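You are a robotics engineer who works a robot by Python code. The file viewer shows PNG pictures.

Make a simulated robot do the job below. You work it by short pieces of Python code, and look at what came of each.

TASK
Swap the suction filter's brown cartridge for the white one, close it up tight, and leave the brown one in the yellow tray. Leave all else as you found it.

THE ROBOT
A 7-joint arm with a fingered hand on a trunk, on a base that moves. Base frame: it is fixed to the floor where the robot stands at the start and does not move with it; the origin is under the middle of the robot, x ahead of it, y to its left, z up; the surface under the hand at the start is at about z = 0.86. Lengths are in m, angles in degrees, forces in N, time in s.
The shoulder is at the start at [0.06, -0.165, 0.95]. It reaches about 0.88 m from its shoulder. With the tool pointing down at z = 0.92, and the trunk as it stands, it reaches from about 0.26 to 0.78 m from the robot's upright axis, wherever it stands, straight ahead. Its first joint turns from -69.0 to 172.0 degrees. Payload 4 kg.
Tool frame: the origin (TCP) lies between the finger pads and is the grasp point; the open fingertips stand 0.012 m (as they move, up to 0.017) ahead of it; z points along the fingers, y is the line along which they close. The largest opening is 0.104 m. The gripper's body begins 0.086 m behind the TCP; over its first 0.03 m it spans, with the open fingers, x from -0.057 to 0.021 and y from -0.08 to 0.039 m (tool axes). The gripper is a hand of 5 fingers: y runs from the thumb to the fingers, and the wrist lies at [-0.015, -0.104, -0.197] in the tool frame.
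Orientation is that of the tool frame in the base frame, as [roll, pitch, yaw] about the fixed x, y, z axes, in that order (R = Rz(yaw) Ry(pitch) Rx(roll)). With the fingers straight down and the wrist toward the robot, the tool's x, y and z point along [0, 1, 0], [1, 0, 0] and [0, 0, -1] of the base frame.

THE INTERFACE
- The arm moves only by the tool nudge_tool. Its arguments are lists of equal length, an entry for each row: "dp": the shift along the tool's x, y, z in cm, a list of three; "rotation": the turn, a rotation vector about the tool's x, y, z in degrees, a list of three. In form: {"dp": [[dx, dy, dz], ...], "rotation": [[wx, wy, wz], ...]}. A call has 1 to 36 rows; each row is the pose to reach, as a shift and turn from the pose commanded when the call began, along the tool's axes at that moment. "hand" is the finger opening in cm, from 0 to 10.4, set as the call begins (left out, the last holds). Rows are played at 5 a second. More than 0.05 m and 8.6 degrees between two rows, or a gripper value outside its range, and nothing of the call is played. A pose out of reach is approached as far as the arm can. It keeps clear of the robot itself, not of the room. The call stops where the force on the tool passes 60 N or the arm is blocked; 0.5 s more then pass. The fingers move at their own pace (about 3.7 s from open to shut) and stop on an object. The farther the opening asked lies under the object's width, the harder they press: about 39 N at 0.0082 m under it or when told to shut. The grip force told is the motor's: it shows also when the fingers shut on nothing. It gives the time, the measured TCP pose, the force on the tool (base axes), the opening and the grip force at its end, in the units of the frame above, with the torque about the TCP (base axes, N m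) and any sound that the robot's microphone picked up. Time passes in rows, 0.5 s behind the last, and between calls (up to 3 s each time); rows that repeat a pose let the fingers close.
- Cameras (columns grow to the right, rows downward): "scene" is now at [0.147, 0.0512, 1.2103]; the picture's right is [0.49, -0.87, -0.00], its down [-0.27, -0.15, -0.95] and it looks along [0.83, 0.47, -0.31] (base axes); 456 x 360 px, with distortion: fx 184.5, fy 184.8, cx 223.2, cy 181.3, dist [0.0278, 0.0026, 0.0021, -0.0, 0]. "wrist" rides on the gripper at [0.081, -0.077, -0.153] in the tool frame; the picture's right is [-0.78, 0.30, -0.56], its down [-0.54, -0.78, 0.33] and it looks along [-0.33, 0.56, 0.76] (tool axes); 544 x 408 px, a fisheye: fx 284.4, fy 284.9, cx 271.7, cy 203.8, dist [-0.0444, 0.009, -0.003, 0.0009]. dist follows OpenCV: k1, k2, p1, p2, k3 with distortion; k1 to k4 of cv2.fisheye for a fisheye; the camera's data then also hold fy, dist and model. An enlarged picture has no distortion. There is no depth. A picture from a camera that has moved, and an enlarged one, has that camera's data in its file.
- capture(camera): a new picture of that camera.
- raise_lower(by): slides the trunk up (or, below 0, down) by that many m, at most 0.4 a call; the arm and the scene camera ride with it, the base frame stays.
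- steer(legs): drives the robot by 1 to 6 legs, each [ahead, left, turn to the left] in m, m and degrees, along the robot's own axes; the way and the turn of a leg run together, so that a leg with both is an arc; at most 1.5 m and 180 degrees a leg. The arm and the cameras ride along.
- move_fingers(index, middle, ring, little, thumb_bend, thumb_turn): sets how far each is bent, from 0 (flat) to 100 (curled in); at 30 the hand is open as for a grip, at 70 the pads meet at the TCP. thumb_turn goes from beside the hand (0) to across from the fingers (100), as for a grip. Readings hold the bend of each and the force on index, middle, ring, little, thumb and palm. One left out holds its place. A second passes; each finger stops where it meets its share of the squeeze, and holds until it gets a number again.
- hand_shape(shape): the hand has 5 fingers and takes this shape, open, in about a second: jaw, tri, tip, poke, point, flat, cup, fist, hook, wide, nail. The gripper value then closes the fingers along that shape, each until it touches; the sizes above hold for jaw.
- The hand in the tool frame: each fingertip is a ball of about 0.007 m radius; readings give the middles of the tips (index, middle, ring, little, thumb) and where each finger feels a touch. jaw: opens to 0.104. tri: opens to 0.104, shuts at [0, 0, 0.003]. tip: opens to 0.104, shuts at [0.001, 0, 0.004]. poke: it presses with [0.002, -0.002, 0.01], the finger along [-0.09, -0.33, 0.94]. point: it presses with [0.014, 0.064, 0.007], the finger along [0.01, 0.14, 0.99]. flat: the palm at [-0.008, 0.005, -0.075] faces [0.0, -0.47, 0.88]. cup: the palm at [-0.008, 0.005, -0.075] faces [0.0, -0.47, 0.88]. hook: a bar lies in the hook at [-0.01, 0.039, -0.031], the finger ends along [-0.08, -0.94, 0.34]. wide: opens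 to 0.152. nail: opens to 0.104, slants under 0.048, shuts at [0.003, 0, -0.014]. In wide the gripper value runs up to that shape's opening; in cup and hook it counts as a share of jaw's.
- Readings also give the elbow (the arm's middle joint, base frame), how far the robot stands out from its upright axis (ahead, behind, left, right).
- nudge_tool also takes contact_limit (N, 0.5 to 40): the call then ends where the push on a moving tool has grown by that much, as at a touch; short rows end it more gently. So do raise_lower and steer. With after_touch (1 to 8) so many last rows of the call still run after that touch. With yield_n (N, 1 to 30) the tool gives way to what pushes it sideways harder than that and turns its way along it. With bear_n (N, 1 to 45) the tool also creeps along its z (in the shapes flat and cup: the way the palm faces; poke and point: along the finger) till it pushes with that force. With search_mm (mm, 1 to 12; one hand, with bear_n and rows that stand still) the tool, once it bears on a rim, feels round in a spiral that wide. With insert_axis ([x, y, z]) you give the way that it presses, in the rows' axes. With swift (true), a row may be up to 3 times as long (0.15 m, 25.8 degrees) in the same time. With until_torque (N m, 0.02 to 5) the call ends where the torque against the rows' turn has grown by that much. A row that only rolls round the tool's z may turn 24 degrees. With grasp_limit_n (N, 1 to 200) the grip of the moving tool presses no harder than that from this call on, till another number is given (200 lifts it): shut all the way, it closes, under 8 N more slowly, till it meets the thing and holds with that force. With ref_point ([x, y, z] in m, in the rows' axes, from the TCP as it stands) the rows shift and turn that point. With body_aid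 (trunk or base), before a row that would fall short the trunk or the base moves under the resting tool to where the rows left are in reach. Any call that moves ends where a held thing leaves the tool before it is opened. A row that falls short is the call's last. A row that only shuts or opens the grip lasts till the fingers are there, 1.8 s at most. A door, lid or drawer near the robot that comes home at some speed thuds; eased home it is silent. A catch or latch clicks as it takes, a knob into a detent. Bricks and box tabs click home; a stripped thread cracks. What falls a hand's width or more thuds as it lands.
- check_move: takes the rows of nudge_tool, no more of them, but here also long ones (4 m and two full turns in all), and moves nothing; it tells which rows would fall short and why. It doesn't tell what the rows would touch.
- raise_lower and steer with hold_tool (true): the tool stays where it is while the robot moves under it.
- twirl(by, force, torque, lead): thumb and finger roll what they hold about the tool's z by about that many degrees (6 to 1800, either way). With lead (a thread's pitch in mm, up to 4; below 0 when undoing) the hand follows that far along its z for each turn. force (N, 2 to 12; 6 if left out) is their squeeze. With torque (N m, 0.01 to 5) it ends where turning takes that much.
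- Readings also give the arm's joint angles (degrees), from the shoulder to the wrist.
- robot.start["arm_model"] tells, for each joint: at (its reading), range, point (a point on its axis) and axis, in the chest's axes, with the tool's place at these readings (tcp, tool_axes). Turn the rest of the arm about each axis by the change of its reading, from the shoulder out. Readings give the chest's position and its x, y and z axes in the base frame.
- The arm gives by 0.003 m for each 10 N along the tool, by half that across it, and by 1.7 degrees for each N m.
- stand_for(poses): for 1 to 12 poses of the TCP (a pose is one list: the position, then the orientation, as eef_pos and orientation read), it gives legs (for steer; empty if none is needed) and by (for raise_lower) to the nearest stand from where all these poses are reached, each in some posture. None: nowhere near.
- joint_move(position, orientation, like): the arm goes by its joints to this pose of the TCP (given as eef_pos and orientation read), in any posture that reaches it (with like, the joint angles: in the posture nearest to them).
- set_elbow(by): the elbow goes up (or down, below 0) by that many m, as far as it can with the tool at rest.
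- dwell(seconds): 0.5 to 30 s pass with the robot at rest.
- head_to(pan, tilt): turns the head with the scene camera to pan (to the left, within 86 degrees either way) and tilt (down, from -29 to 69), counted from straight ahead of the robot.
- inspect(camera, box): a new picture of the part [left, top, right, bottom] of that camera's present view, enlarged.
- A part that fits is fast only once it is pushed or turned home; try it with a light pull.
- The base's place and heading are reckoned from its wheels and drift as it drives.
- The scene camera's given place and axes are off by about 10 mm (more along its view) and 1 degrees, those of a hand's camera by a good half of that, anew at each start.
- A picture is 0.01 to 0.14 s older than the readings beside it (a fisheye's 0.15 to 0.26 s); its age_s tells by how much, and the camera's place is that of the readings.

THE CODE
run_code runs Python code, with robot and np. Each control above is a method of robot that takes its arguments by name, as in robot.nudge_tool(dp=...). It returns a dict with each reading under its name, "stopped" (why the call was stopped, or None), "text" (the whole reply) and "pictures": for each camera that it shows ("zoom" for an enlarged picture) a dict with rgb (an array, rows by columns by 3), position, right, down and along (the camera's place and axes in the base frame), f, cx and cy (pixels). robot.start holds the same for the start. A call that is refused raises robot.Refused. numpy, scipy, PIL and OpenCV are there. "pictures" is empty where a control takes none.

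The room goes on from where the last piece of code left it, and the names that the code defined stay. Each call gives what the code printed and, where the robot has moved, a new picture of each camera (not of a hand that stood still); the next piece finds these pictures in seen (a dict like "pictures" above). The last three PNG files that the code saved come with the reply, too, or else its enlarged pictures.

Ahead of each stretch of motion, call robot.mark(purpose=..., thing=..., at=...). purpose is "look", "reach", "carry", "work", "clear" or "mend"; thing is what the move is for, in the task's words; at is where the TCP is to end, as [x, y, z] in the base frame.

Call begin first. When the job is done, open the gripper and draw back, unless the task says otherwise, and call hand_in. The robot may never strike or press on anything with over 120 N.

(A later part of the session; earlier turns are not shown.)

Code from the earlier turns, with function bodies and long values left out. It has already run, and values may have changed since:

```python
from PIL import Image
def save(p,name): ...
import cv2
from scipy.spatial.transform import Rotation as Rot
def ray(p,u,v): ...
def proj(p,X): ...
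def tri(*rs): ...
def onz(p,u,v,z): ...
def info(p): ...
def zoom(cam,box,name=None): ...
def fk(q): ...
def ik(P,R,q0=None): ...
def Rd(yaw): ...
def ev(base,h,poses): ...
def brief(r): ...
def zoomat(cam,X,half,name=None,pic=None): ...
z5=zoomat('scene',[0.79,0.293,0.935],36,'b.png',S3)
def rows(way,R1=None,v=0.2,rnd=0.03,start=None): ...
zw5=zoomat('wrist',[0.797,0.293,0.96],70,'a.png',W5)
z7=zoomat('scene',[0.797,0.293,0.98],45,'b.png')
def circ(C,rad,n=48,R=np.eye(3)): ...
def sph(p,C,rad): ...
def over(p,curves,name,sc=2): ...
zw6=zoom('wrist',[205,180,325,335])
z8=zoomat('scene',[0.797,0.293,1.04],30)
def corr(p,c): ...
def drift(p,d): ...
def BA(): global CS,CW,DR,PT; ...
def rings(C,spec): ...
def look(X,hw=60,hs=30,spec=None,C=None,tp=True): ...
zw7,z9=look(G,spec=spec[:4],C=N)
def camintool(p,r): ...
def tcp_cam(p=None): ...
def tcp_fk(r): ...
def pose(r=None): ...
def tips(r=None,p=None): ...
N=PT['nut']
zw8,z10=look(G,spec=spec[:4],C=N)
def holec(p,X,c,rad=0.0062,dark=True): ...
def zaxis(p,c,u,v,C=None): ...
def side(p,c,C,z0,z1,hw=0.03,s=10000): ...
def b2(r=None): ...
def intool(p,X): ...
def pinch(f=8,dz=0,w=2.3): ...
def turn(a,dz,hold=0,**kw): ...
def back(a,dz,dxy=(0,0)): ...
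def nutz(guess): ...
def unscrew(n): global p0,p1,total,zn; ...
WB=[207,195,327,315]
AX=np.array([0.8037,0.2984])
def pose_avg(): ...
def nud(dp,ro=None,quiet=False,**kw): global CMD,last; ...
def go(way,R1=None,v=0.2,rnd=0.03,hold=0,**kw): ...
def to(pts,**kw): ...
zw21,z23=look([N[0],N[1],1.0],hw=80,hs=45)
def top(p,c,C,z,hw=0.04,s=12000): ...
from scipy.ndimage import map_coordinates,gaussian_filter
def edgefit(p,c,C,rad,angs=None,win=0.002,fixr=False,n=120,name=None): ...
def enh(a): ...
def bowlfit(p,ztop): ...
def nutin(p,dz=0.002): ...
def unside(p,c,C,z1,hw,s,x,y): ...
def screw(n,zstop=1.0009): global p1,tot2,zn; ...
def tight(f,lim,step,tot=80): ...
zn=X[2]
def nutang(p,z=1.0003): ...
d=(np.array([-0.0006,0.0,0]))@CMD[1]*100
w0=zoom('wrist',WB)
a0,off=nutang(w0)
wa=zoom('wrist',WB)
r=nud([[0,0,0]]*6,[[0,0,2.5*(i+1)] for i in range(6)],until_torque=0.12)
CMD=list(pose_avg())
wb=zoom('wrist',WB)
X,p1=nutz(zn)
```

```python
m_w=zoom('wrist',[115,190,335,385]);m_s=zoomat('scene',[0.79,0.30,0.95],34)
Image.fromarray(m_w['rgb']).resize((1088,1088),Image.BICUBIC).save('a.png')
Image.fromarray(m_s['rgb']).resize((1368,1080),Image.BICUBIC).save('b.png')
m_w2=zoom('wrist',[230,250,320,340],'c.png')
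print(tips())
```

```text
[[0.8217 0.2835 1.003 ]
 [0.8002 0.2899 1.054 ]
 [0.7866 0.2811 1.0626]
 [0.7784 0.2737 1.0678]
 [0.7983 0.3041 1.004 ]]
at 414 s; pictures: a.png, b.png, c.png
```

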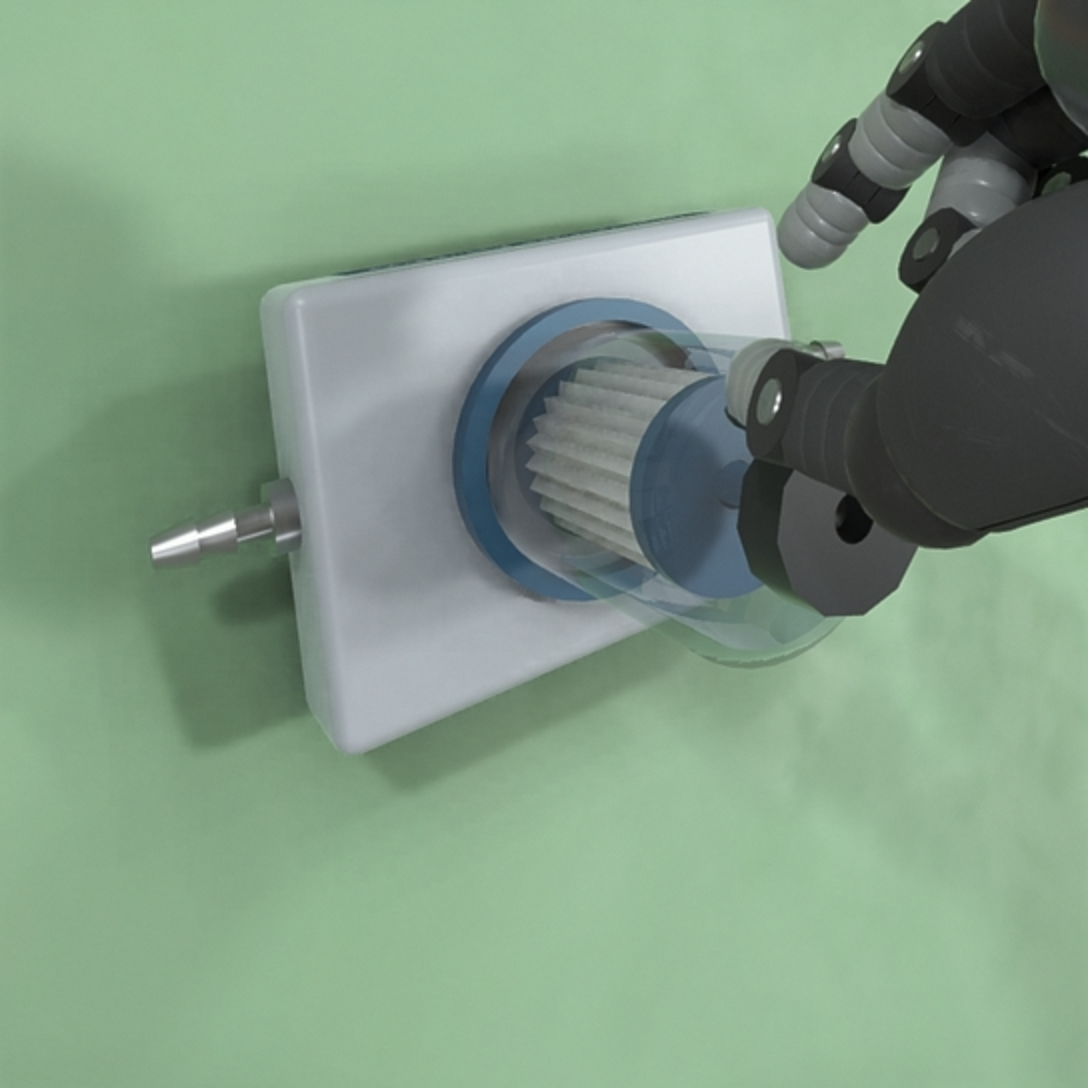

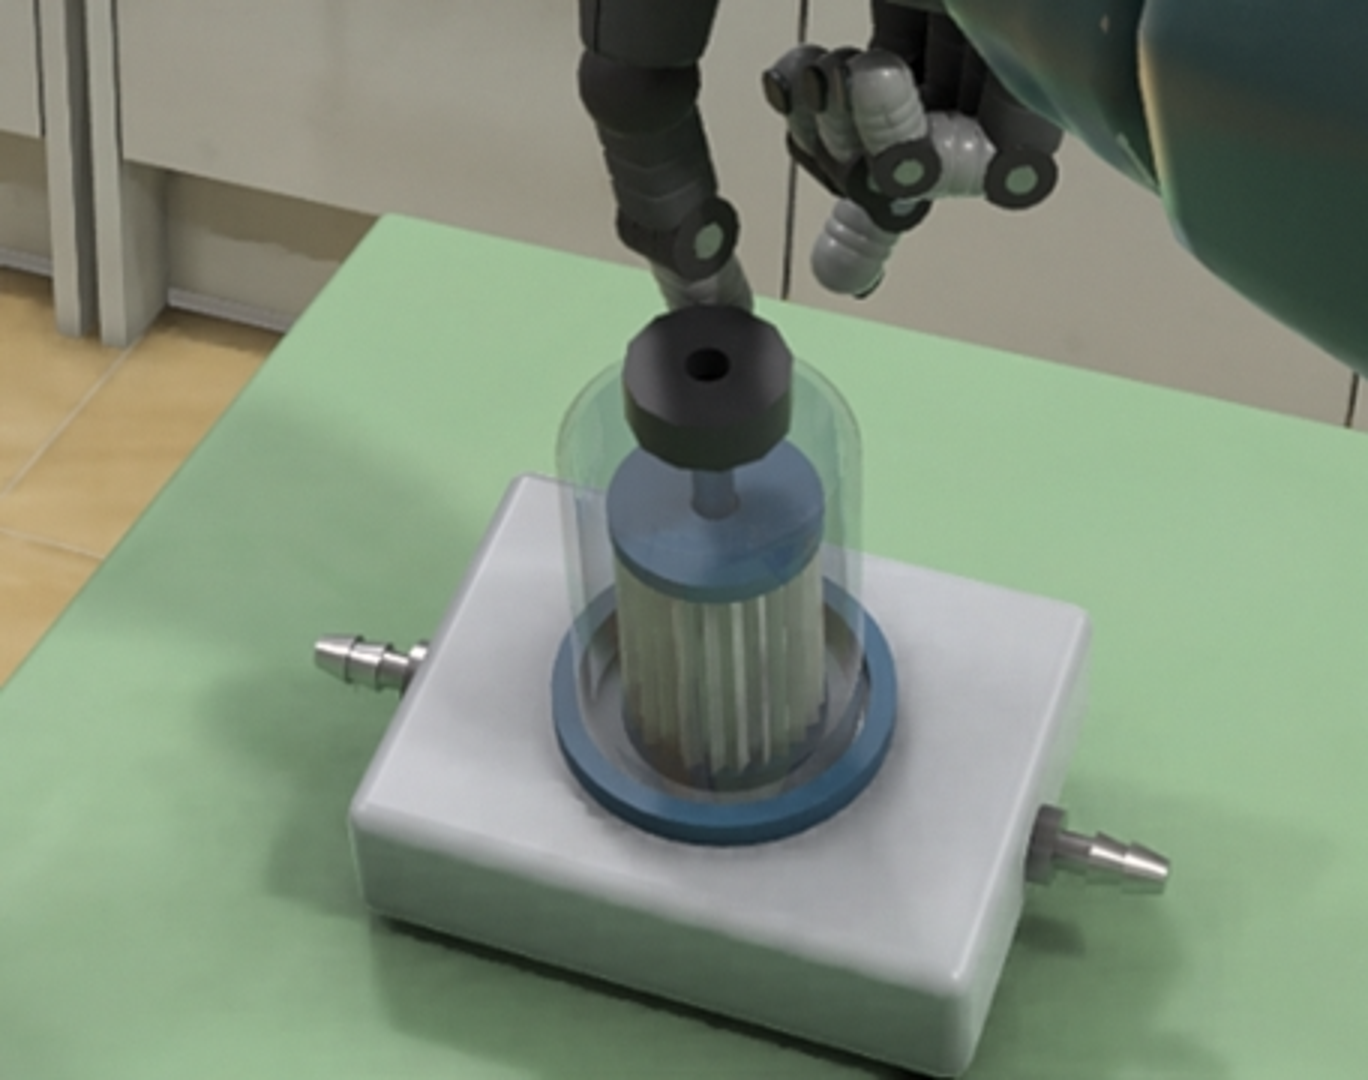

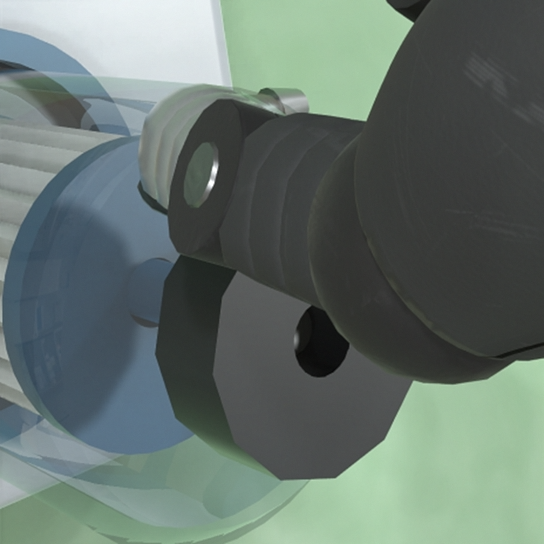

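```python
Xn,e=tri(ray(corr(m_w,CW),427,260),ray(corr(m_s,CS),235.3,121.3));print('nut',Xn,e)
print('bL',tri(ray(corr(m_w,CW),78,276.5),ray(corr(m_s,CS),105,216.7)),PT['bL'])
print('foot',onz(corr(m_s,CS),385/3,922/3,0.861),onz(corr(m_s,CS),930/3,1078/3,0.861))
print('foot at first',onz(corr(z5,CS),125,280,0.861),onz(corr(z5,CS),295,326,0.861))
ax=np.array([0.103,0.995,0]);ax/=np.linalg.norm(ax);fw=np.array([ax[1],-ax[0],0])
piv=np.array([AX[0],AX[1],0.861])-fw*0.045
def angp(X): d=X-piv;return np.degrees(np.arctan2(d@fw,d[2])),np.hypot(d@fw,d[2])
print(angp(Xn),angp(np.array([AX[0],AX[1],1.0003])))
th=angp(np.array([AX[0],AX[1],1.0003]))[0]-angp(Xn)[0]
P,R=CMD;ct=np.array([-0.0017,-0.0213,0.0085]);Cc=P+R@ct
n=16;dp=[];ro=[]
for i in range(1,n+1):
    t=i/n;u=3*t*t-2*t**3
    Ci=piv+Rot.from_rotvec(ax*np.radians(th*u)).apply(Cc-piv)+fw*0.003*u**3
    Ri=Rot.from_euler('z',22*u,degrees=True).as_matrix()@R
    Pi=Ci-Ri@ct;dp.append(((Pi-P)@R*100).tolist());ro.append(Rot.from_matrix(R.T@Ri).as_rotvec(degrees=True).tolist())
print(th,Cc,Ci,Pi);print(robot.check_move(dp=dp,rotation=ro)['text'])
```

```text
nut [0.7715 0.301  1.0065] [0.0014862006955656658, 0.0014862006955655832]
bL (array([0.8086, 0.3903, 0.8885]), [0.0017481953868598611, 0.0017481953868598449]) [0.8131 0.39   0.8793]
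foot [0.7601 0.3613 0.861 ] [0.7496 0.2458 0.861 ]
foot at first [0.7587 0.3597 0.861 ] [0.7504 0.2443 0.861 ]
(np.float64(4.971890840448871), np.float64(0.14604017948860437)) (np.float64(17.902728546915377), np.float64(0.14638814842739148))
12.930837706466505 [0.7939 0.3083 0.9977] [0.8264 0.305  0.9866] [0.8465 0.2979 0.9952]
every row is in reach
fingertips at the last pose, as now bent (base frame): [[0.857, 0.295, 0.988], [0.836, 0.293, 1.039], [0.827, 0.28, 1.048], [0.821, 0.27, 1.054], [0.827, 0.306, 0.989]]
at 414 s; pictures: scene, wrist
```

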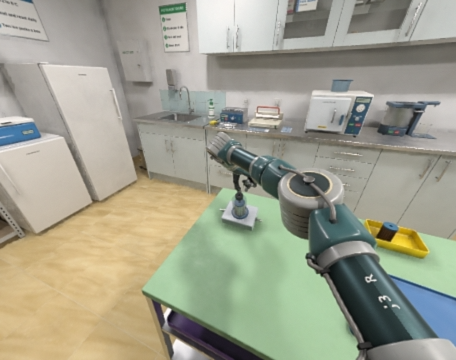

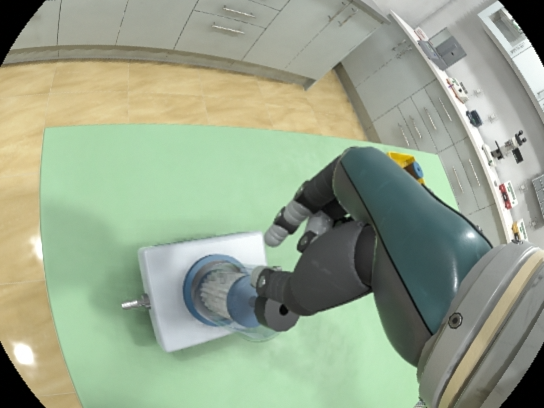

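```python
n=18;dp=[];ro=[]
for i in range(1,n+1):
    t=i/n;u=3*t*t-2*t**3
    Ci=piv+Rot.from_rotvec(ax*np.radians(th*u)).apply(Cc-piv)+fw*0.006*u**3+np.array([0,-0.003,0.003])*u
    Ri=Rot.from_euler('z',22*u,degrees=True).as_matrix()@R
    Pi=Ci-Ri@ct;dp.append(((Pi-P)@R*100).tolist());ro.append(Rot.from_matrix(R.T@Ri).as_rotvec(degrees=True).tolist())
c=robot.check_move(dp=dp,rotation=ro)['text'];print(c)
if c.startswith('every'):
    robot.mark(purpose='mend',thing='suction filter',at=Pi.tolist())
    r=nud(dp,ro);print(r['text'])
    m_w=zoomat('wrist',[AX[0],AX[1],0.94],100);m_s=zoomat('scene',[0.79,0.30,0.95],34)
    sp=[(0.0003,0.0043),(-0.0377,0.021),(-0.094,0.035)]
    over(corr(m_w,CW),rings(N,sp),'a.png');over(corr(m_s,CS),rings(N,sp),'b.png')
```

```text
every row is in reach
fingertips at the last pose, as now bent (base frame): [[0.86, 0.292, 0.991], [0.839, 0.29, 1.042], [0.83, 0.276, 1.051], [0.824, 0.267, 1.057], [0.83, 0.303, 0.992]]
cmd [0.8495 0.2946 0.9982] 418.4 None P [0.8468 0.2968 0.9944] [179.9, -0.3, 66.7] F [-0.2, -0.3, 0.7] T [0.04, -0.01, 0.02] w 0.0169 [0.0, 0.0, 0.1, 0.0, 0.0, 0.1] {}
time: 418.4
eef_pos: [0.8465, 0.2973, 0.9943]
orientation: [179.9, -0.3, 66.7]
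contact_force: [-0.2, -0.3, 0.7]
torque: [0.04, -0.01, 0.02]
width: 0.0169
finger_force: 0.0
shape: tip
bend: [64.0, 93.0, 95.0, 96.0, 64.0, 100.0]
finger forces: [0.0, 0.0, 0.1, 0.0, 0.0, 0.1]
fingertips: [[0.001, 0.0152, 0.004], [-0.0093, -0.0042, -0.0472], [-0.0251, -0.0065, -0.0551], [-0.0361, -0.0078, -0.0612], [-0.0002, -0.0154, 0.0031]]
joint angles: [98.0, 6.3, -104.6, 33.9, -109.8, 76.8, -105.9]
elbow: [0.5044, 0.1062, 1.1937]
joints allow a turn about the tool's z of: [10.0, -60.0]
trunk travel left (down, up): [-0.647, 0.263]
robot x, y, heading: [0.0706, 0.1466, 19.7]
stands out: [0.827, 0.24, 0.24, 0.259]
chest position: [0.0727, 0.1461, 1.1506]
chest axes: [[0.9417, 0.3365, -0.0038], [-0.3365, 0.9417, 0.0015], [0.0041, -0.0002, 1.0]]
head pan, tilt: [-2.9, 30.0]
at 418 s; pictures: scene, wrist, a.png, b.png
```

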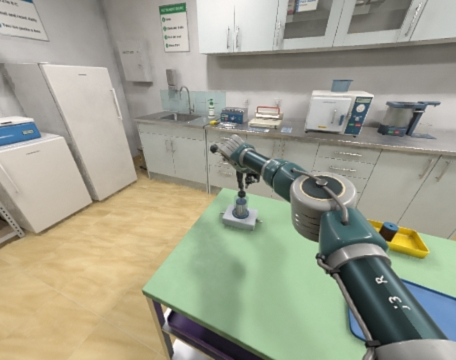

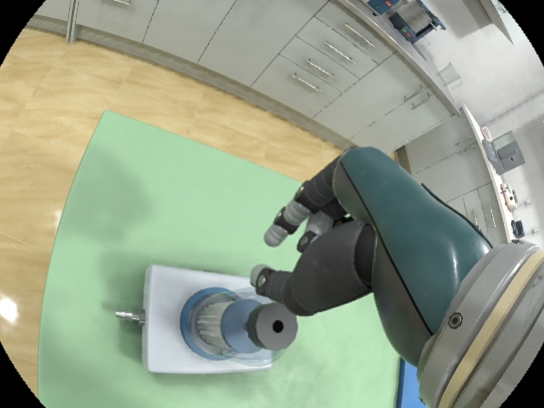

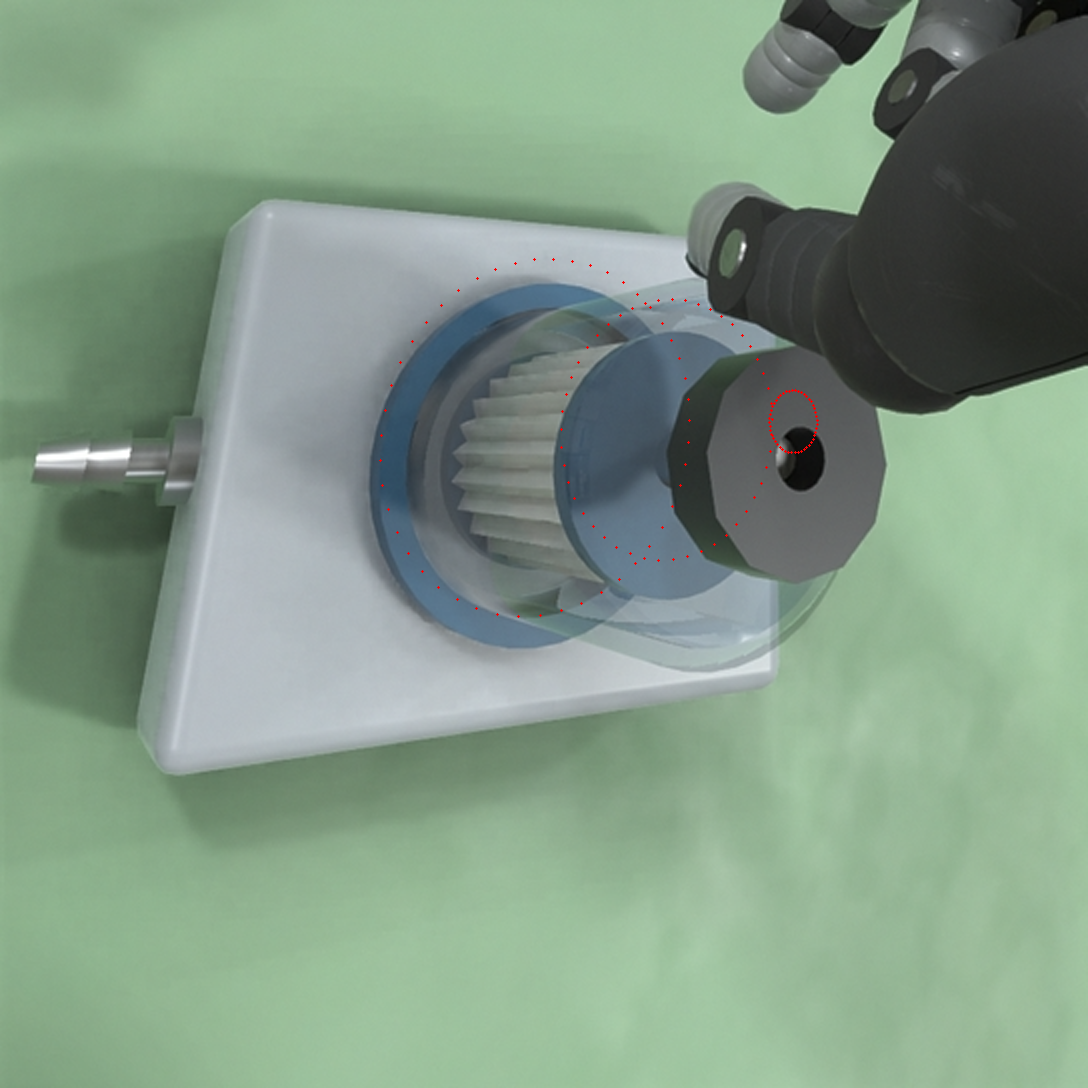

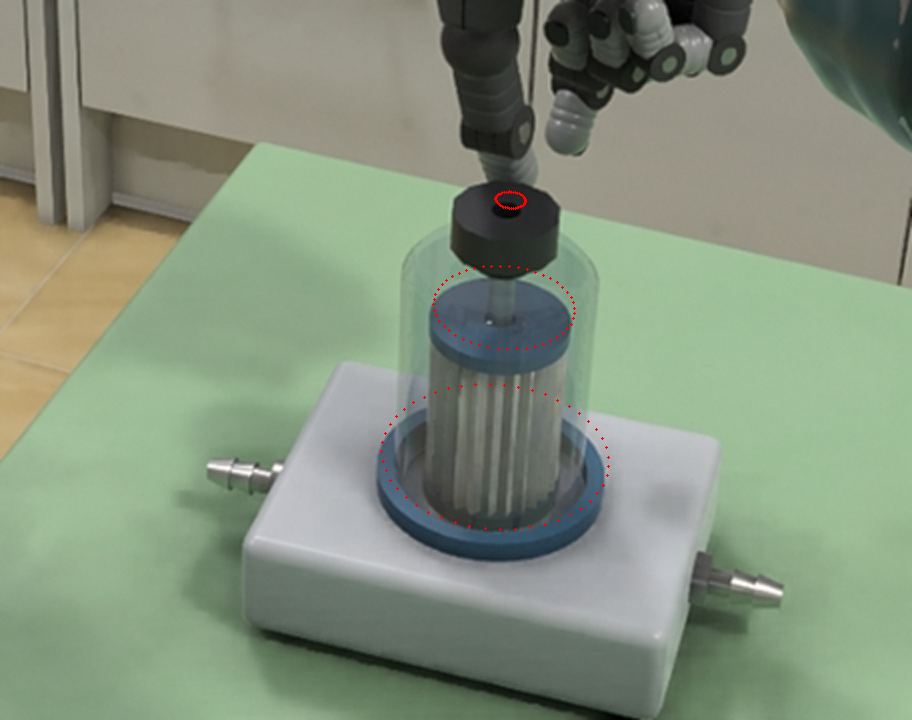

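```python
AX0=AX.copy()
Xn=onz(corr(m_w,CW),400,229,1.0003);print(Xn,tri(ray(corr(m_w,CW),400,229),ray(corr(m_s,CS),253,104)))
AX=Xn[:2].copy()
wn=zoomat('wrist',Xn,50);print('now',nutang(wn),nutang(m_w))
def houseang(p,c,C,z=0.899):
    q=corr(p,c);s=5000;hw=0.1
    xx,yy=np.meshgrid(np.arange(hw,-hw,-1/s),np.arange(hw,-hw,-1/s),indexing='ij')
    X=np.stack([C[0]+xx,C[1]+yy,z+0*xx],-1)
    uv=proj(q,X.reshape(-1,3)).reshape(*xx.shape,2).astype(np.float32)
    return cv2.remap(p['rgb'],uv[...,0],uv[...,1],cv2.INTER_CUBIC)
for p,a,b in ((z23,(258/2,553/2),(680/2,662/2)),(z7,(124,253),(334,305)),(m_s,(207/2,468/2),(782/2,594/2))):
    A,B=onz(corr(p,CS),*a,0.8805),onz(corr(p,CS),*b,0.8805);print((A+B)/2,np.degrees(np.arctan2(-(A-B)[0],(A-B)[1])))
z35=zoomat('scene',[N[0],N[1],0.966],30)
Nn=N+np.r_[AX-AX0,0]
Image.fromarray(np.hstack([side(z5,CS,N,0.87,1.02,0.045,6000),side(z35,CS,Nn,0.87,1.02,0.045,6000)])).save('b.png')
def plan(p,C,z,hw=0.022,s=12000):
    q=corr(p,CW);xx,yy=np.meshgrid(np.arange(hw,-hw,-1/s),np.arange(hw,-hw,-1/s),indexing='ij')
    X=np.stack([C[0]+xx,C[1]+yy,z+0*xx],-1);uv=proj(q,X.reshape(-1,3)).reshape(*xx.shape,2).astype(np.float32)
    return cv2.remap(p['rgb'],uv[...,0],uv[...,1],cv2.INTER_CUBIC)
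Image.fromarray(np.hstack([plan(zw7,AX0,1.0003),plan(wn,AX,1.0003)])).save('a.png')
```

```text
[0.7985 0.2974 1.0003] (array([0.7984, 0.2981, 1.0009]), [0.000355943385697872, 0.00035594338569775266])
now (array([ 1.6029, 23.5   ,  0.0157]), array([-0.0185, -0.0446, -0.006 ])) (array([ 1.7125, 23.5   ,  0.0157]), array([-0.0185, -0.0446, -0.006 ]))
[0.8035 0.2987 0.8805] -4.81054821265705
[0.8026 0.2984 0.8805] -3.9811017475944444
[0.7976 0.2987 0.8805] -1.4952320102792205
at 418 s; pictures: b.png, a.png
```

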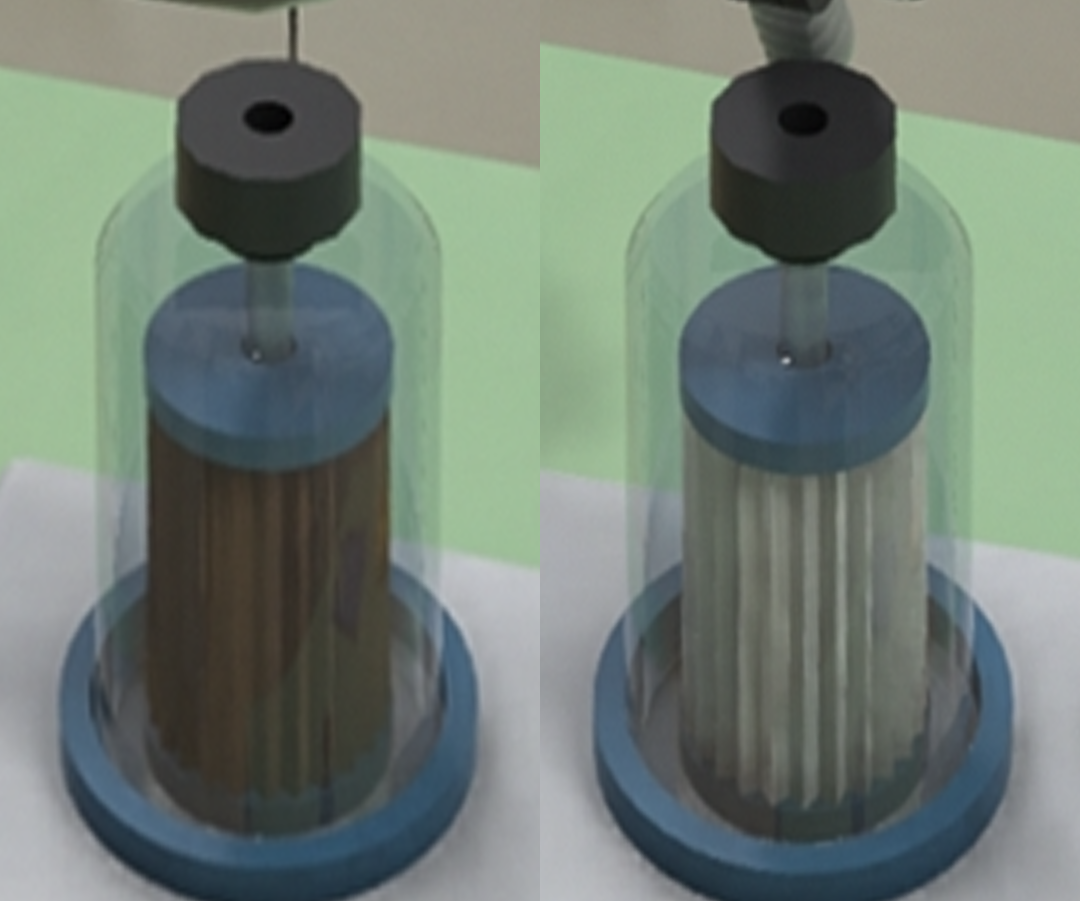

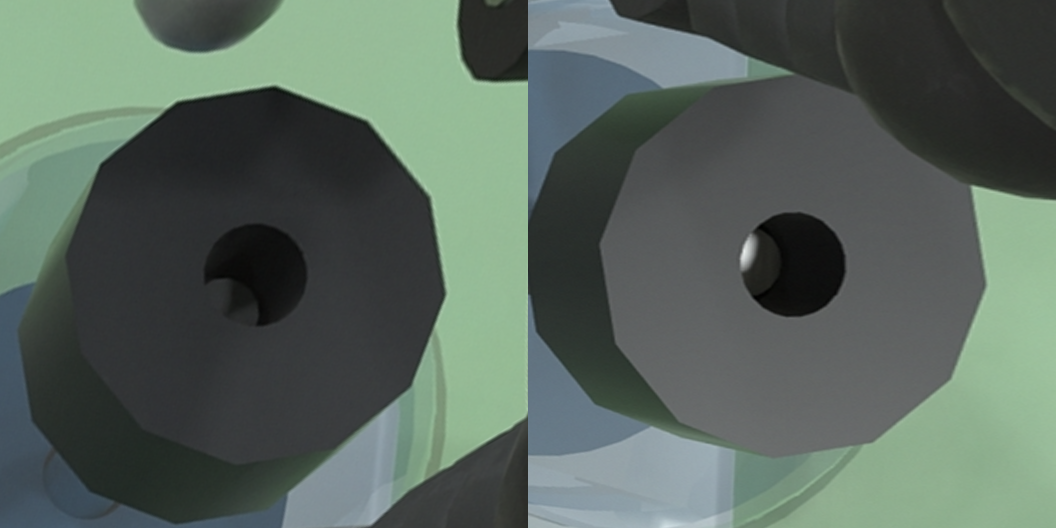

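```python
def roddepth(p,C):
    q=corr(p,CW)
    H=edgefit(p,CW,onz(q,*holec(p,[C[0],C[1],1.0003],CW),1.0003),0.0043,win=0.0012,angs=np.r_[-125:125:3])
    o=q['position'];v=H[0]-o;d=v.copy();d[2]=0;d/=np.linalg.norm(d);e=np.array([d[1],-d[0],0])
    g=gaussian_filter(p['rgb'].astype(float).mean(2),0.6)
    zs=np.arange(0.0025,0.0075,0.00002);a=np.radians(np.arange(-40,41,4));val=[]
    for z in zs:
        uv=proj(q,H[0]-[0,0,z]+0.0028*(np.outer(np.cos(a),d)+np.outer(np.sin(a),e)))
        val.append(map_coordinates(g,[uv[:,1],uv[:,0]],order=1).mean())
    gr=gaussian_filter(np.gradient(val),4);return round(zs[gr.argmax()]*1000,2),round(H[1]*1000,2),H[2:]
for n_,p,C in (('first',zw5,AX0),('first',zw6,AX0),('first',zw7,AX0),('after 135',zw8,AX0),('0.2Nm',w0,AX0),('0.2Nm',wa,AX0),('now',wn,AX),('now',m_w,AX)): print(n_,roddepth(p,C))
AXn=AX.copy();AX=AX0;print(nutang(zw8,1.0009));AX=AXn
```

```text
first (np.float64(5.64), np.float64(4.28), (84, 84))
first (np.float64(5.64), np.float64(4.26), (84, 84))
first (np.float64(5.66), np.float64(4.27), (84, 84))
after 135 (np.float64(6.3), np.float64(4.28), (84, 84))
0.2Nm (np.float64(5.76), np.float64(4.3), (84, 84))
0.2Nm (np.float64(5.6), np.float64(4.35), (84, 84))
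now (np.float64(5.62), np.float64(4.35), (84, 84))
now (np.float64(7.48), np.float64(4.3), (84, 84))
(array([ 0.1544, 27.    ,  0.0162]), array([-0.0009, -0.    , -0.002 ]))
at 418 s; pictures: none, as the robot has not moved
```

```python
robot.mark(purpose='clear',thing='suction filter',at=[0.66,0.16,1.12])
C0=CMD[0].copy()
r=to([C0+[0.001,0,0.002],C0+[0.002,0,0.01],C0+[0.002,0,0.025],C0+[0.001,0,0.045]])
r=go([[C0[0],C0[1],1.09],[0.66,0.16,1.12]],Rd(85),v=0.2,rnd=0.04,hand=9.0)
f1=zoomat('scene',[AX[0],AX[1],0.935],34,'a.png')
f2=zoomat('wrist',[0.857,-0.228,0.9],45,'b.png')
f3=zoomat('wrist',[AX[0],AX[1],0.935],60,'c.png')
```

```text
cmd [0.8505 0.2946 1.0432] 420.3 None P [0.8484 0.2947 1.04  ] [179.9, -0.3, 66.7] F [0.4, -0.8, 0.3] T [0.04, 0.02, -0.02] w 0.0169 [0.0, 0.1, 0.1, 0.0, 0.0, 0.0] {}
cmd [0.66 0.16 1.12] 423.4 None P [0.6568 0.1622 1.1174] [-179.8, -0.1, 85.0] F [0.1, 0.0, -0.5] T [-0.01, 0.03, -0.01] w 0.0892 [0.0, 0.1, 0.1, 0.0, 0.0, 0.0] {}
at 423 s; pictures: scene, wrist, a.png, b.png, c.png
```

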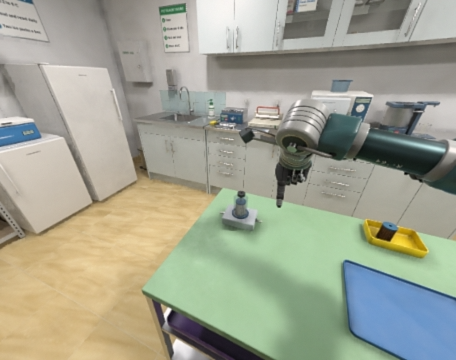

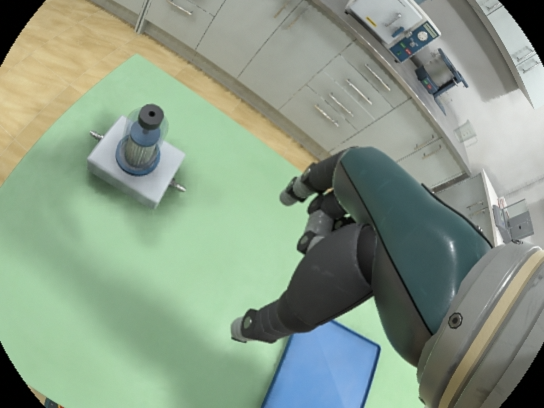

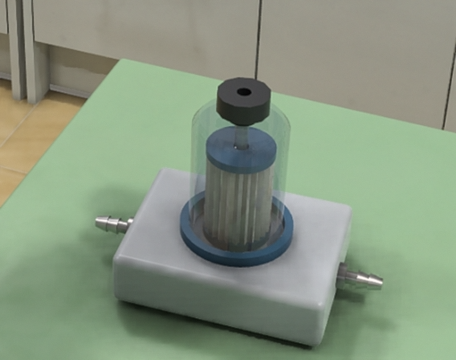

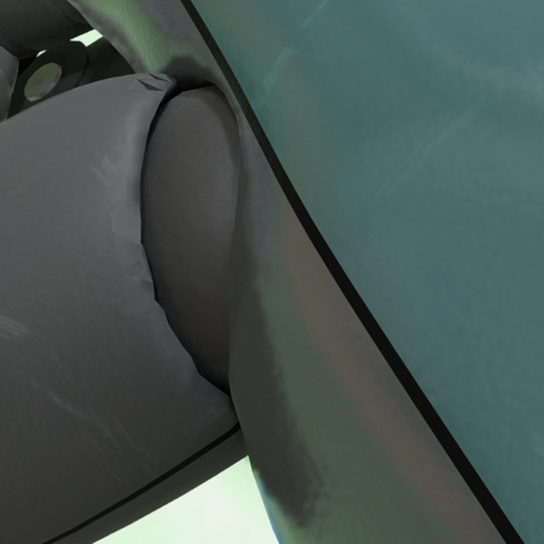

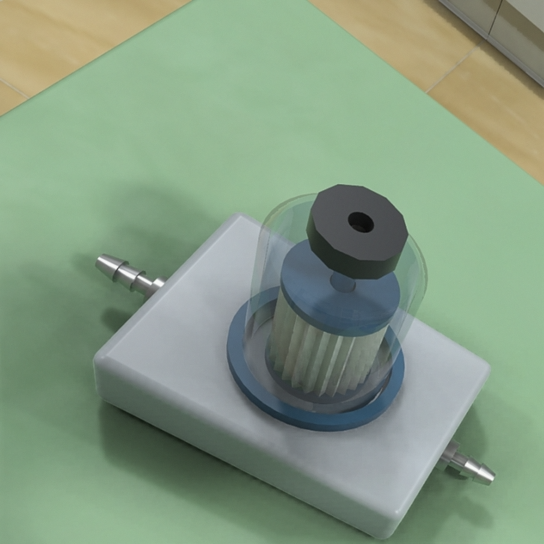

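Request:
hand_in()

```text
Handed in.
```

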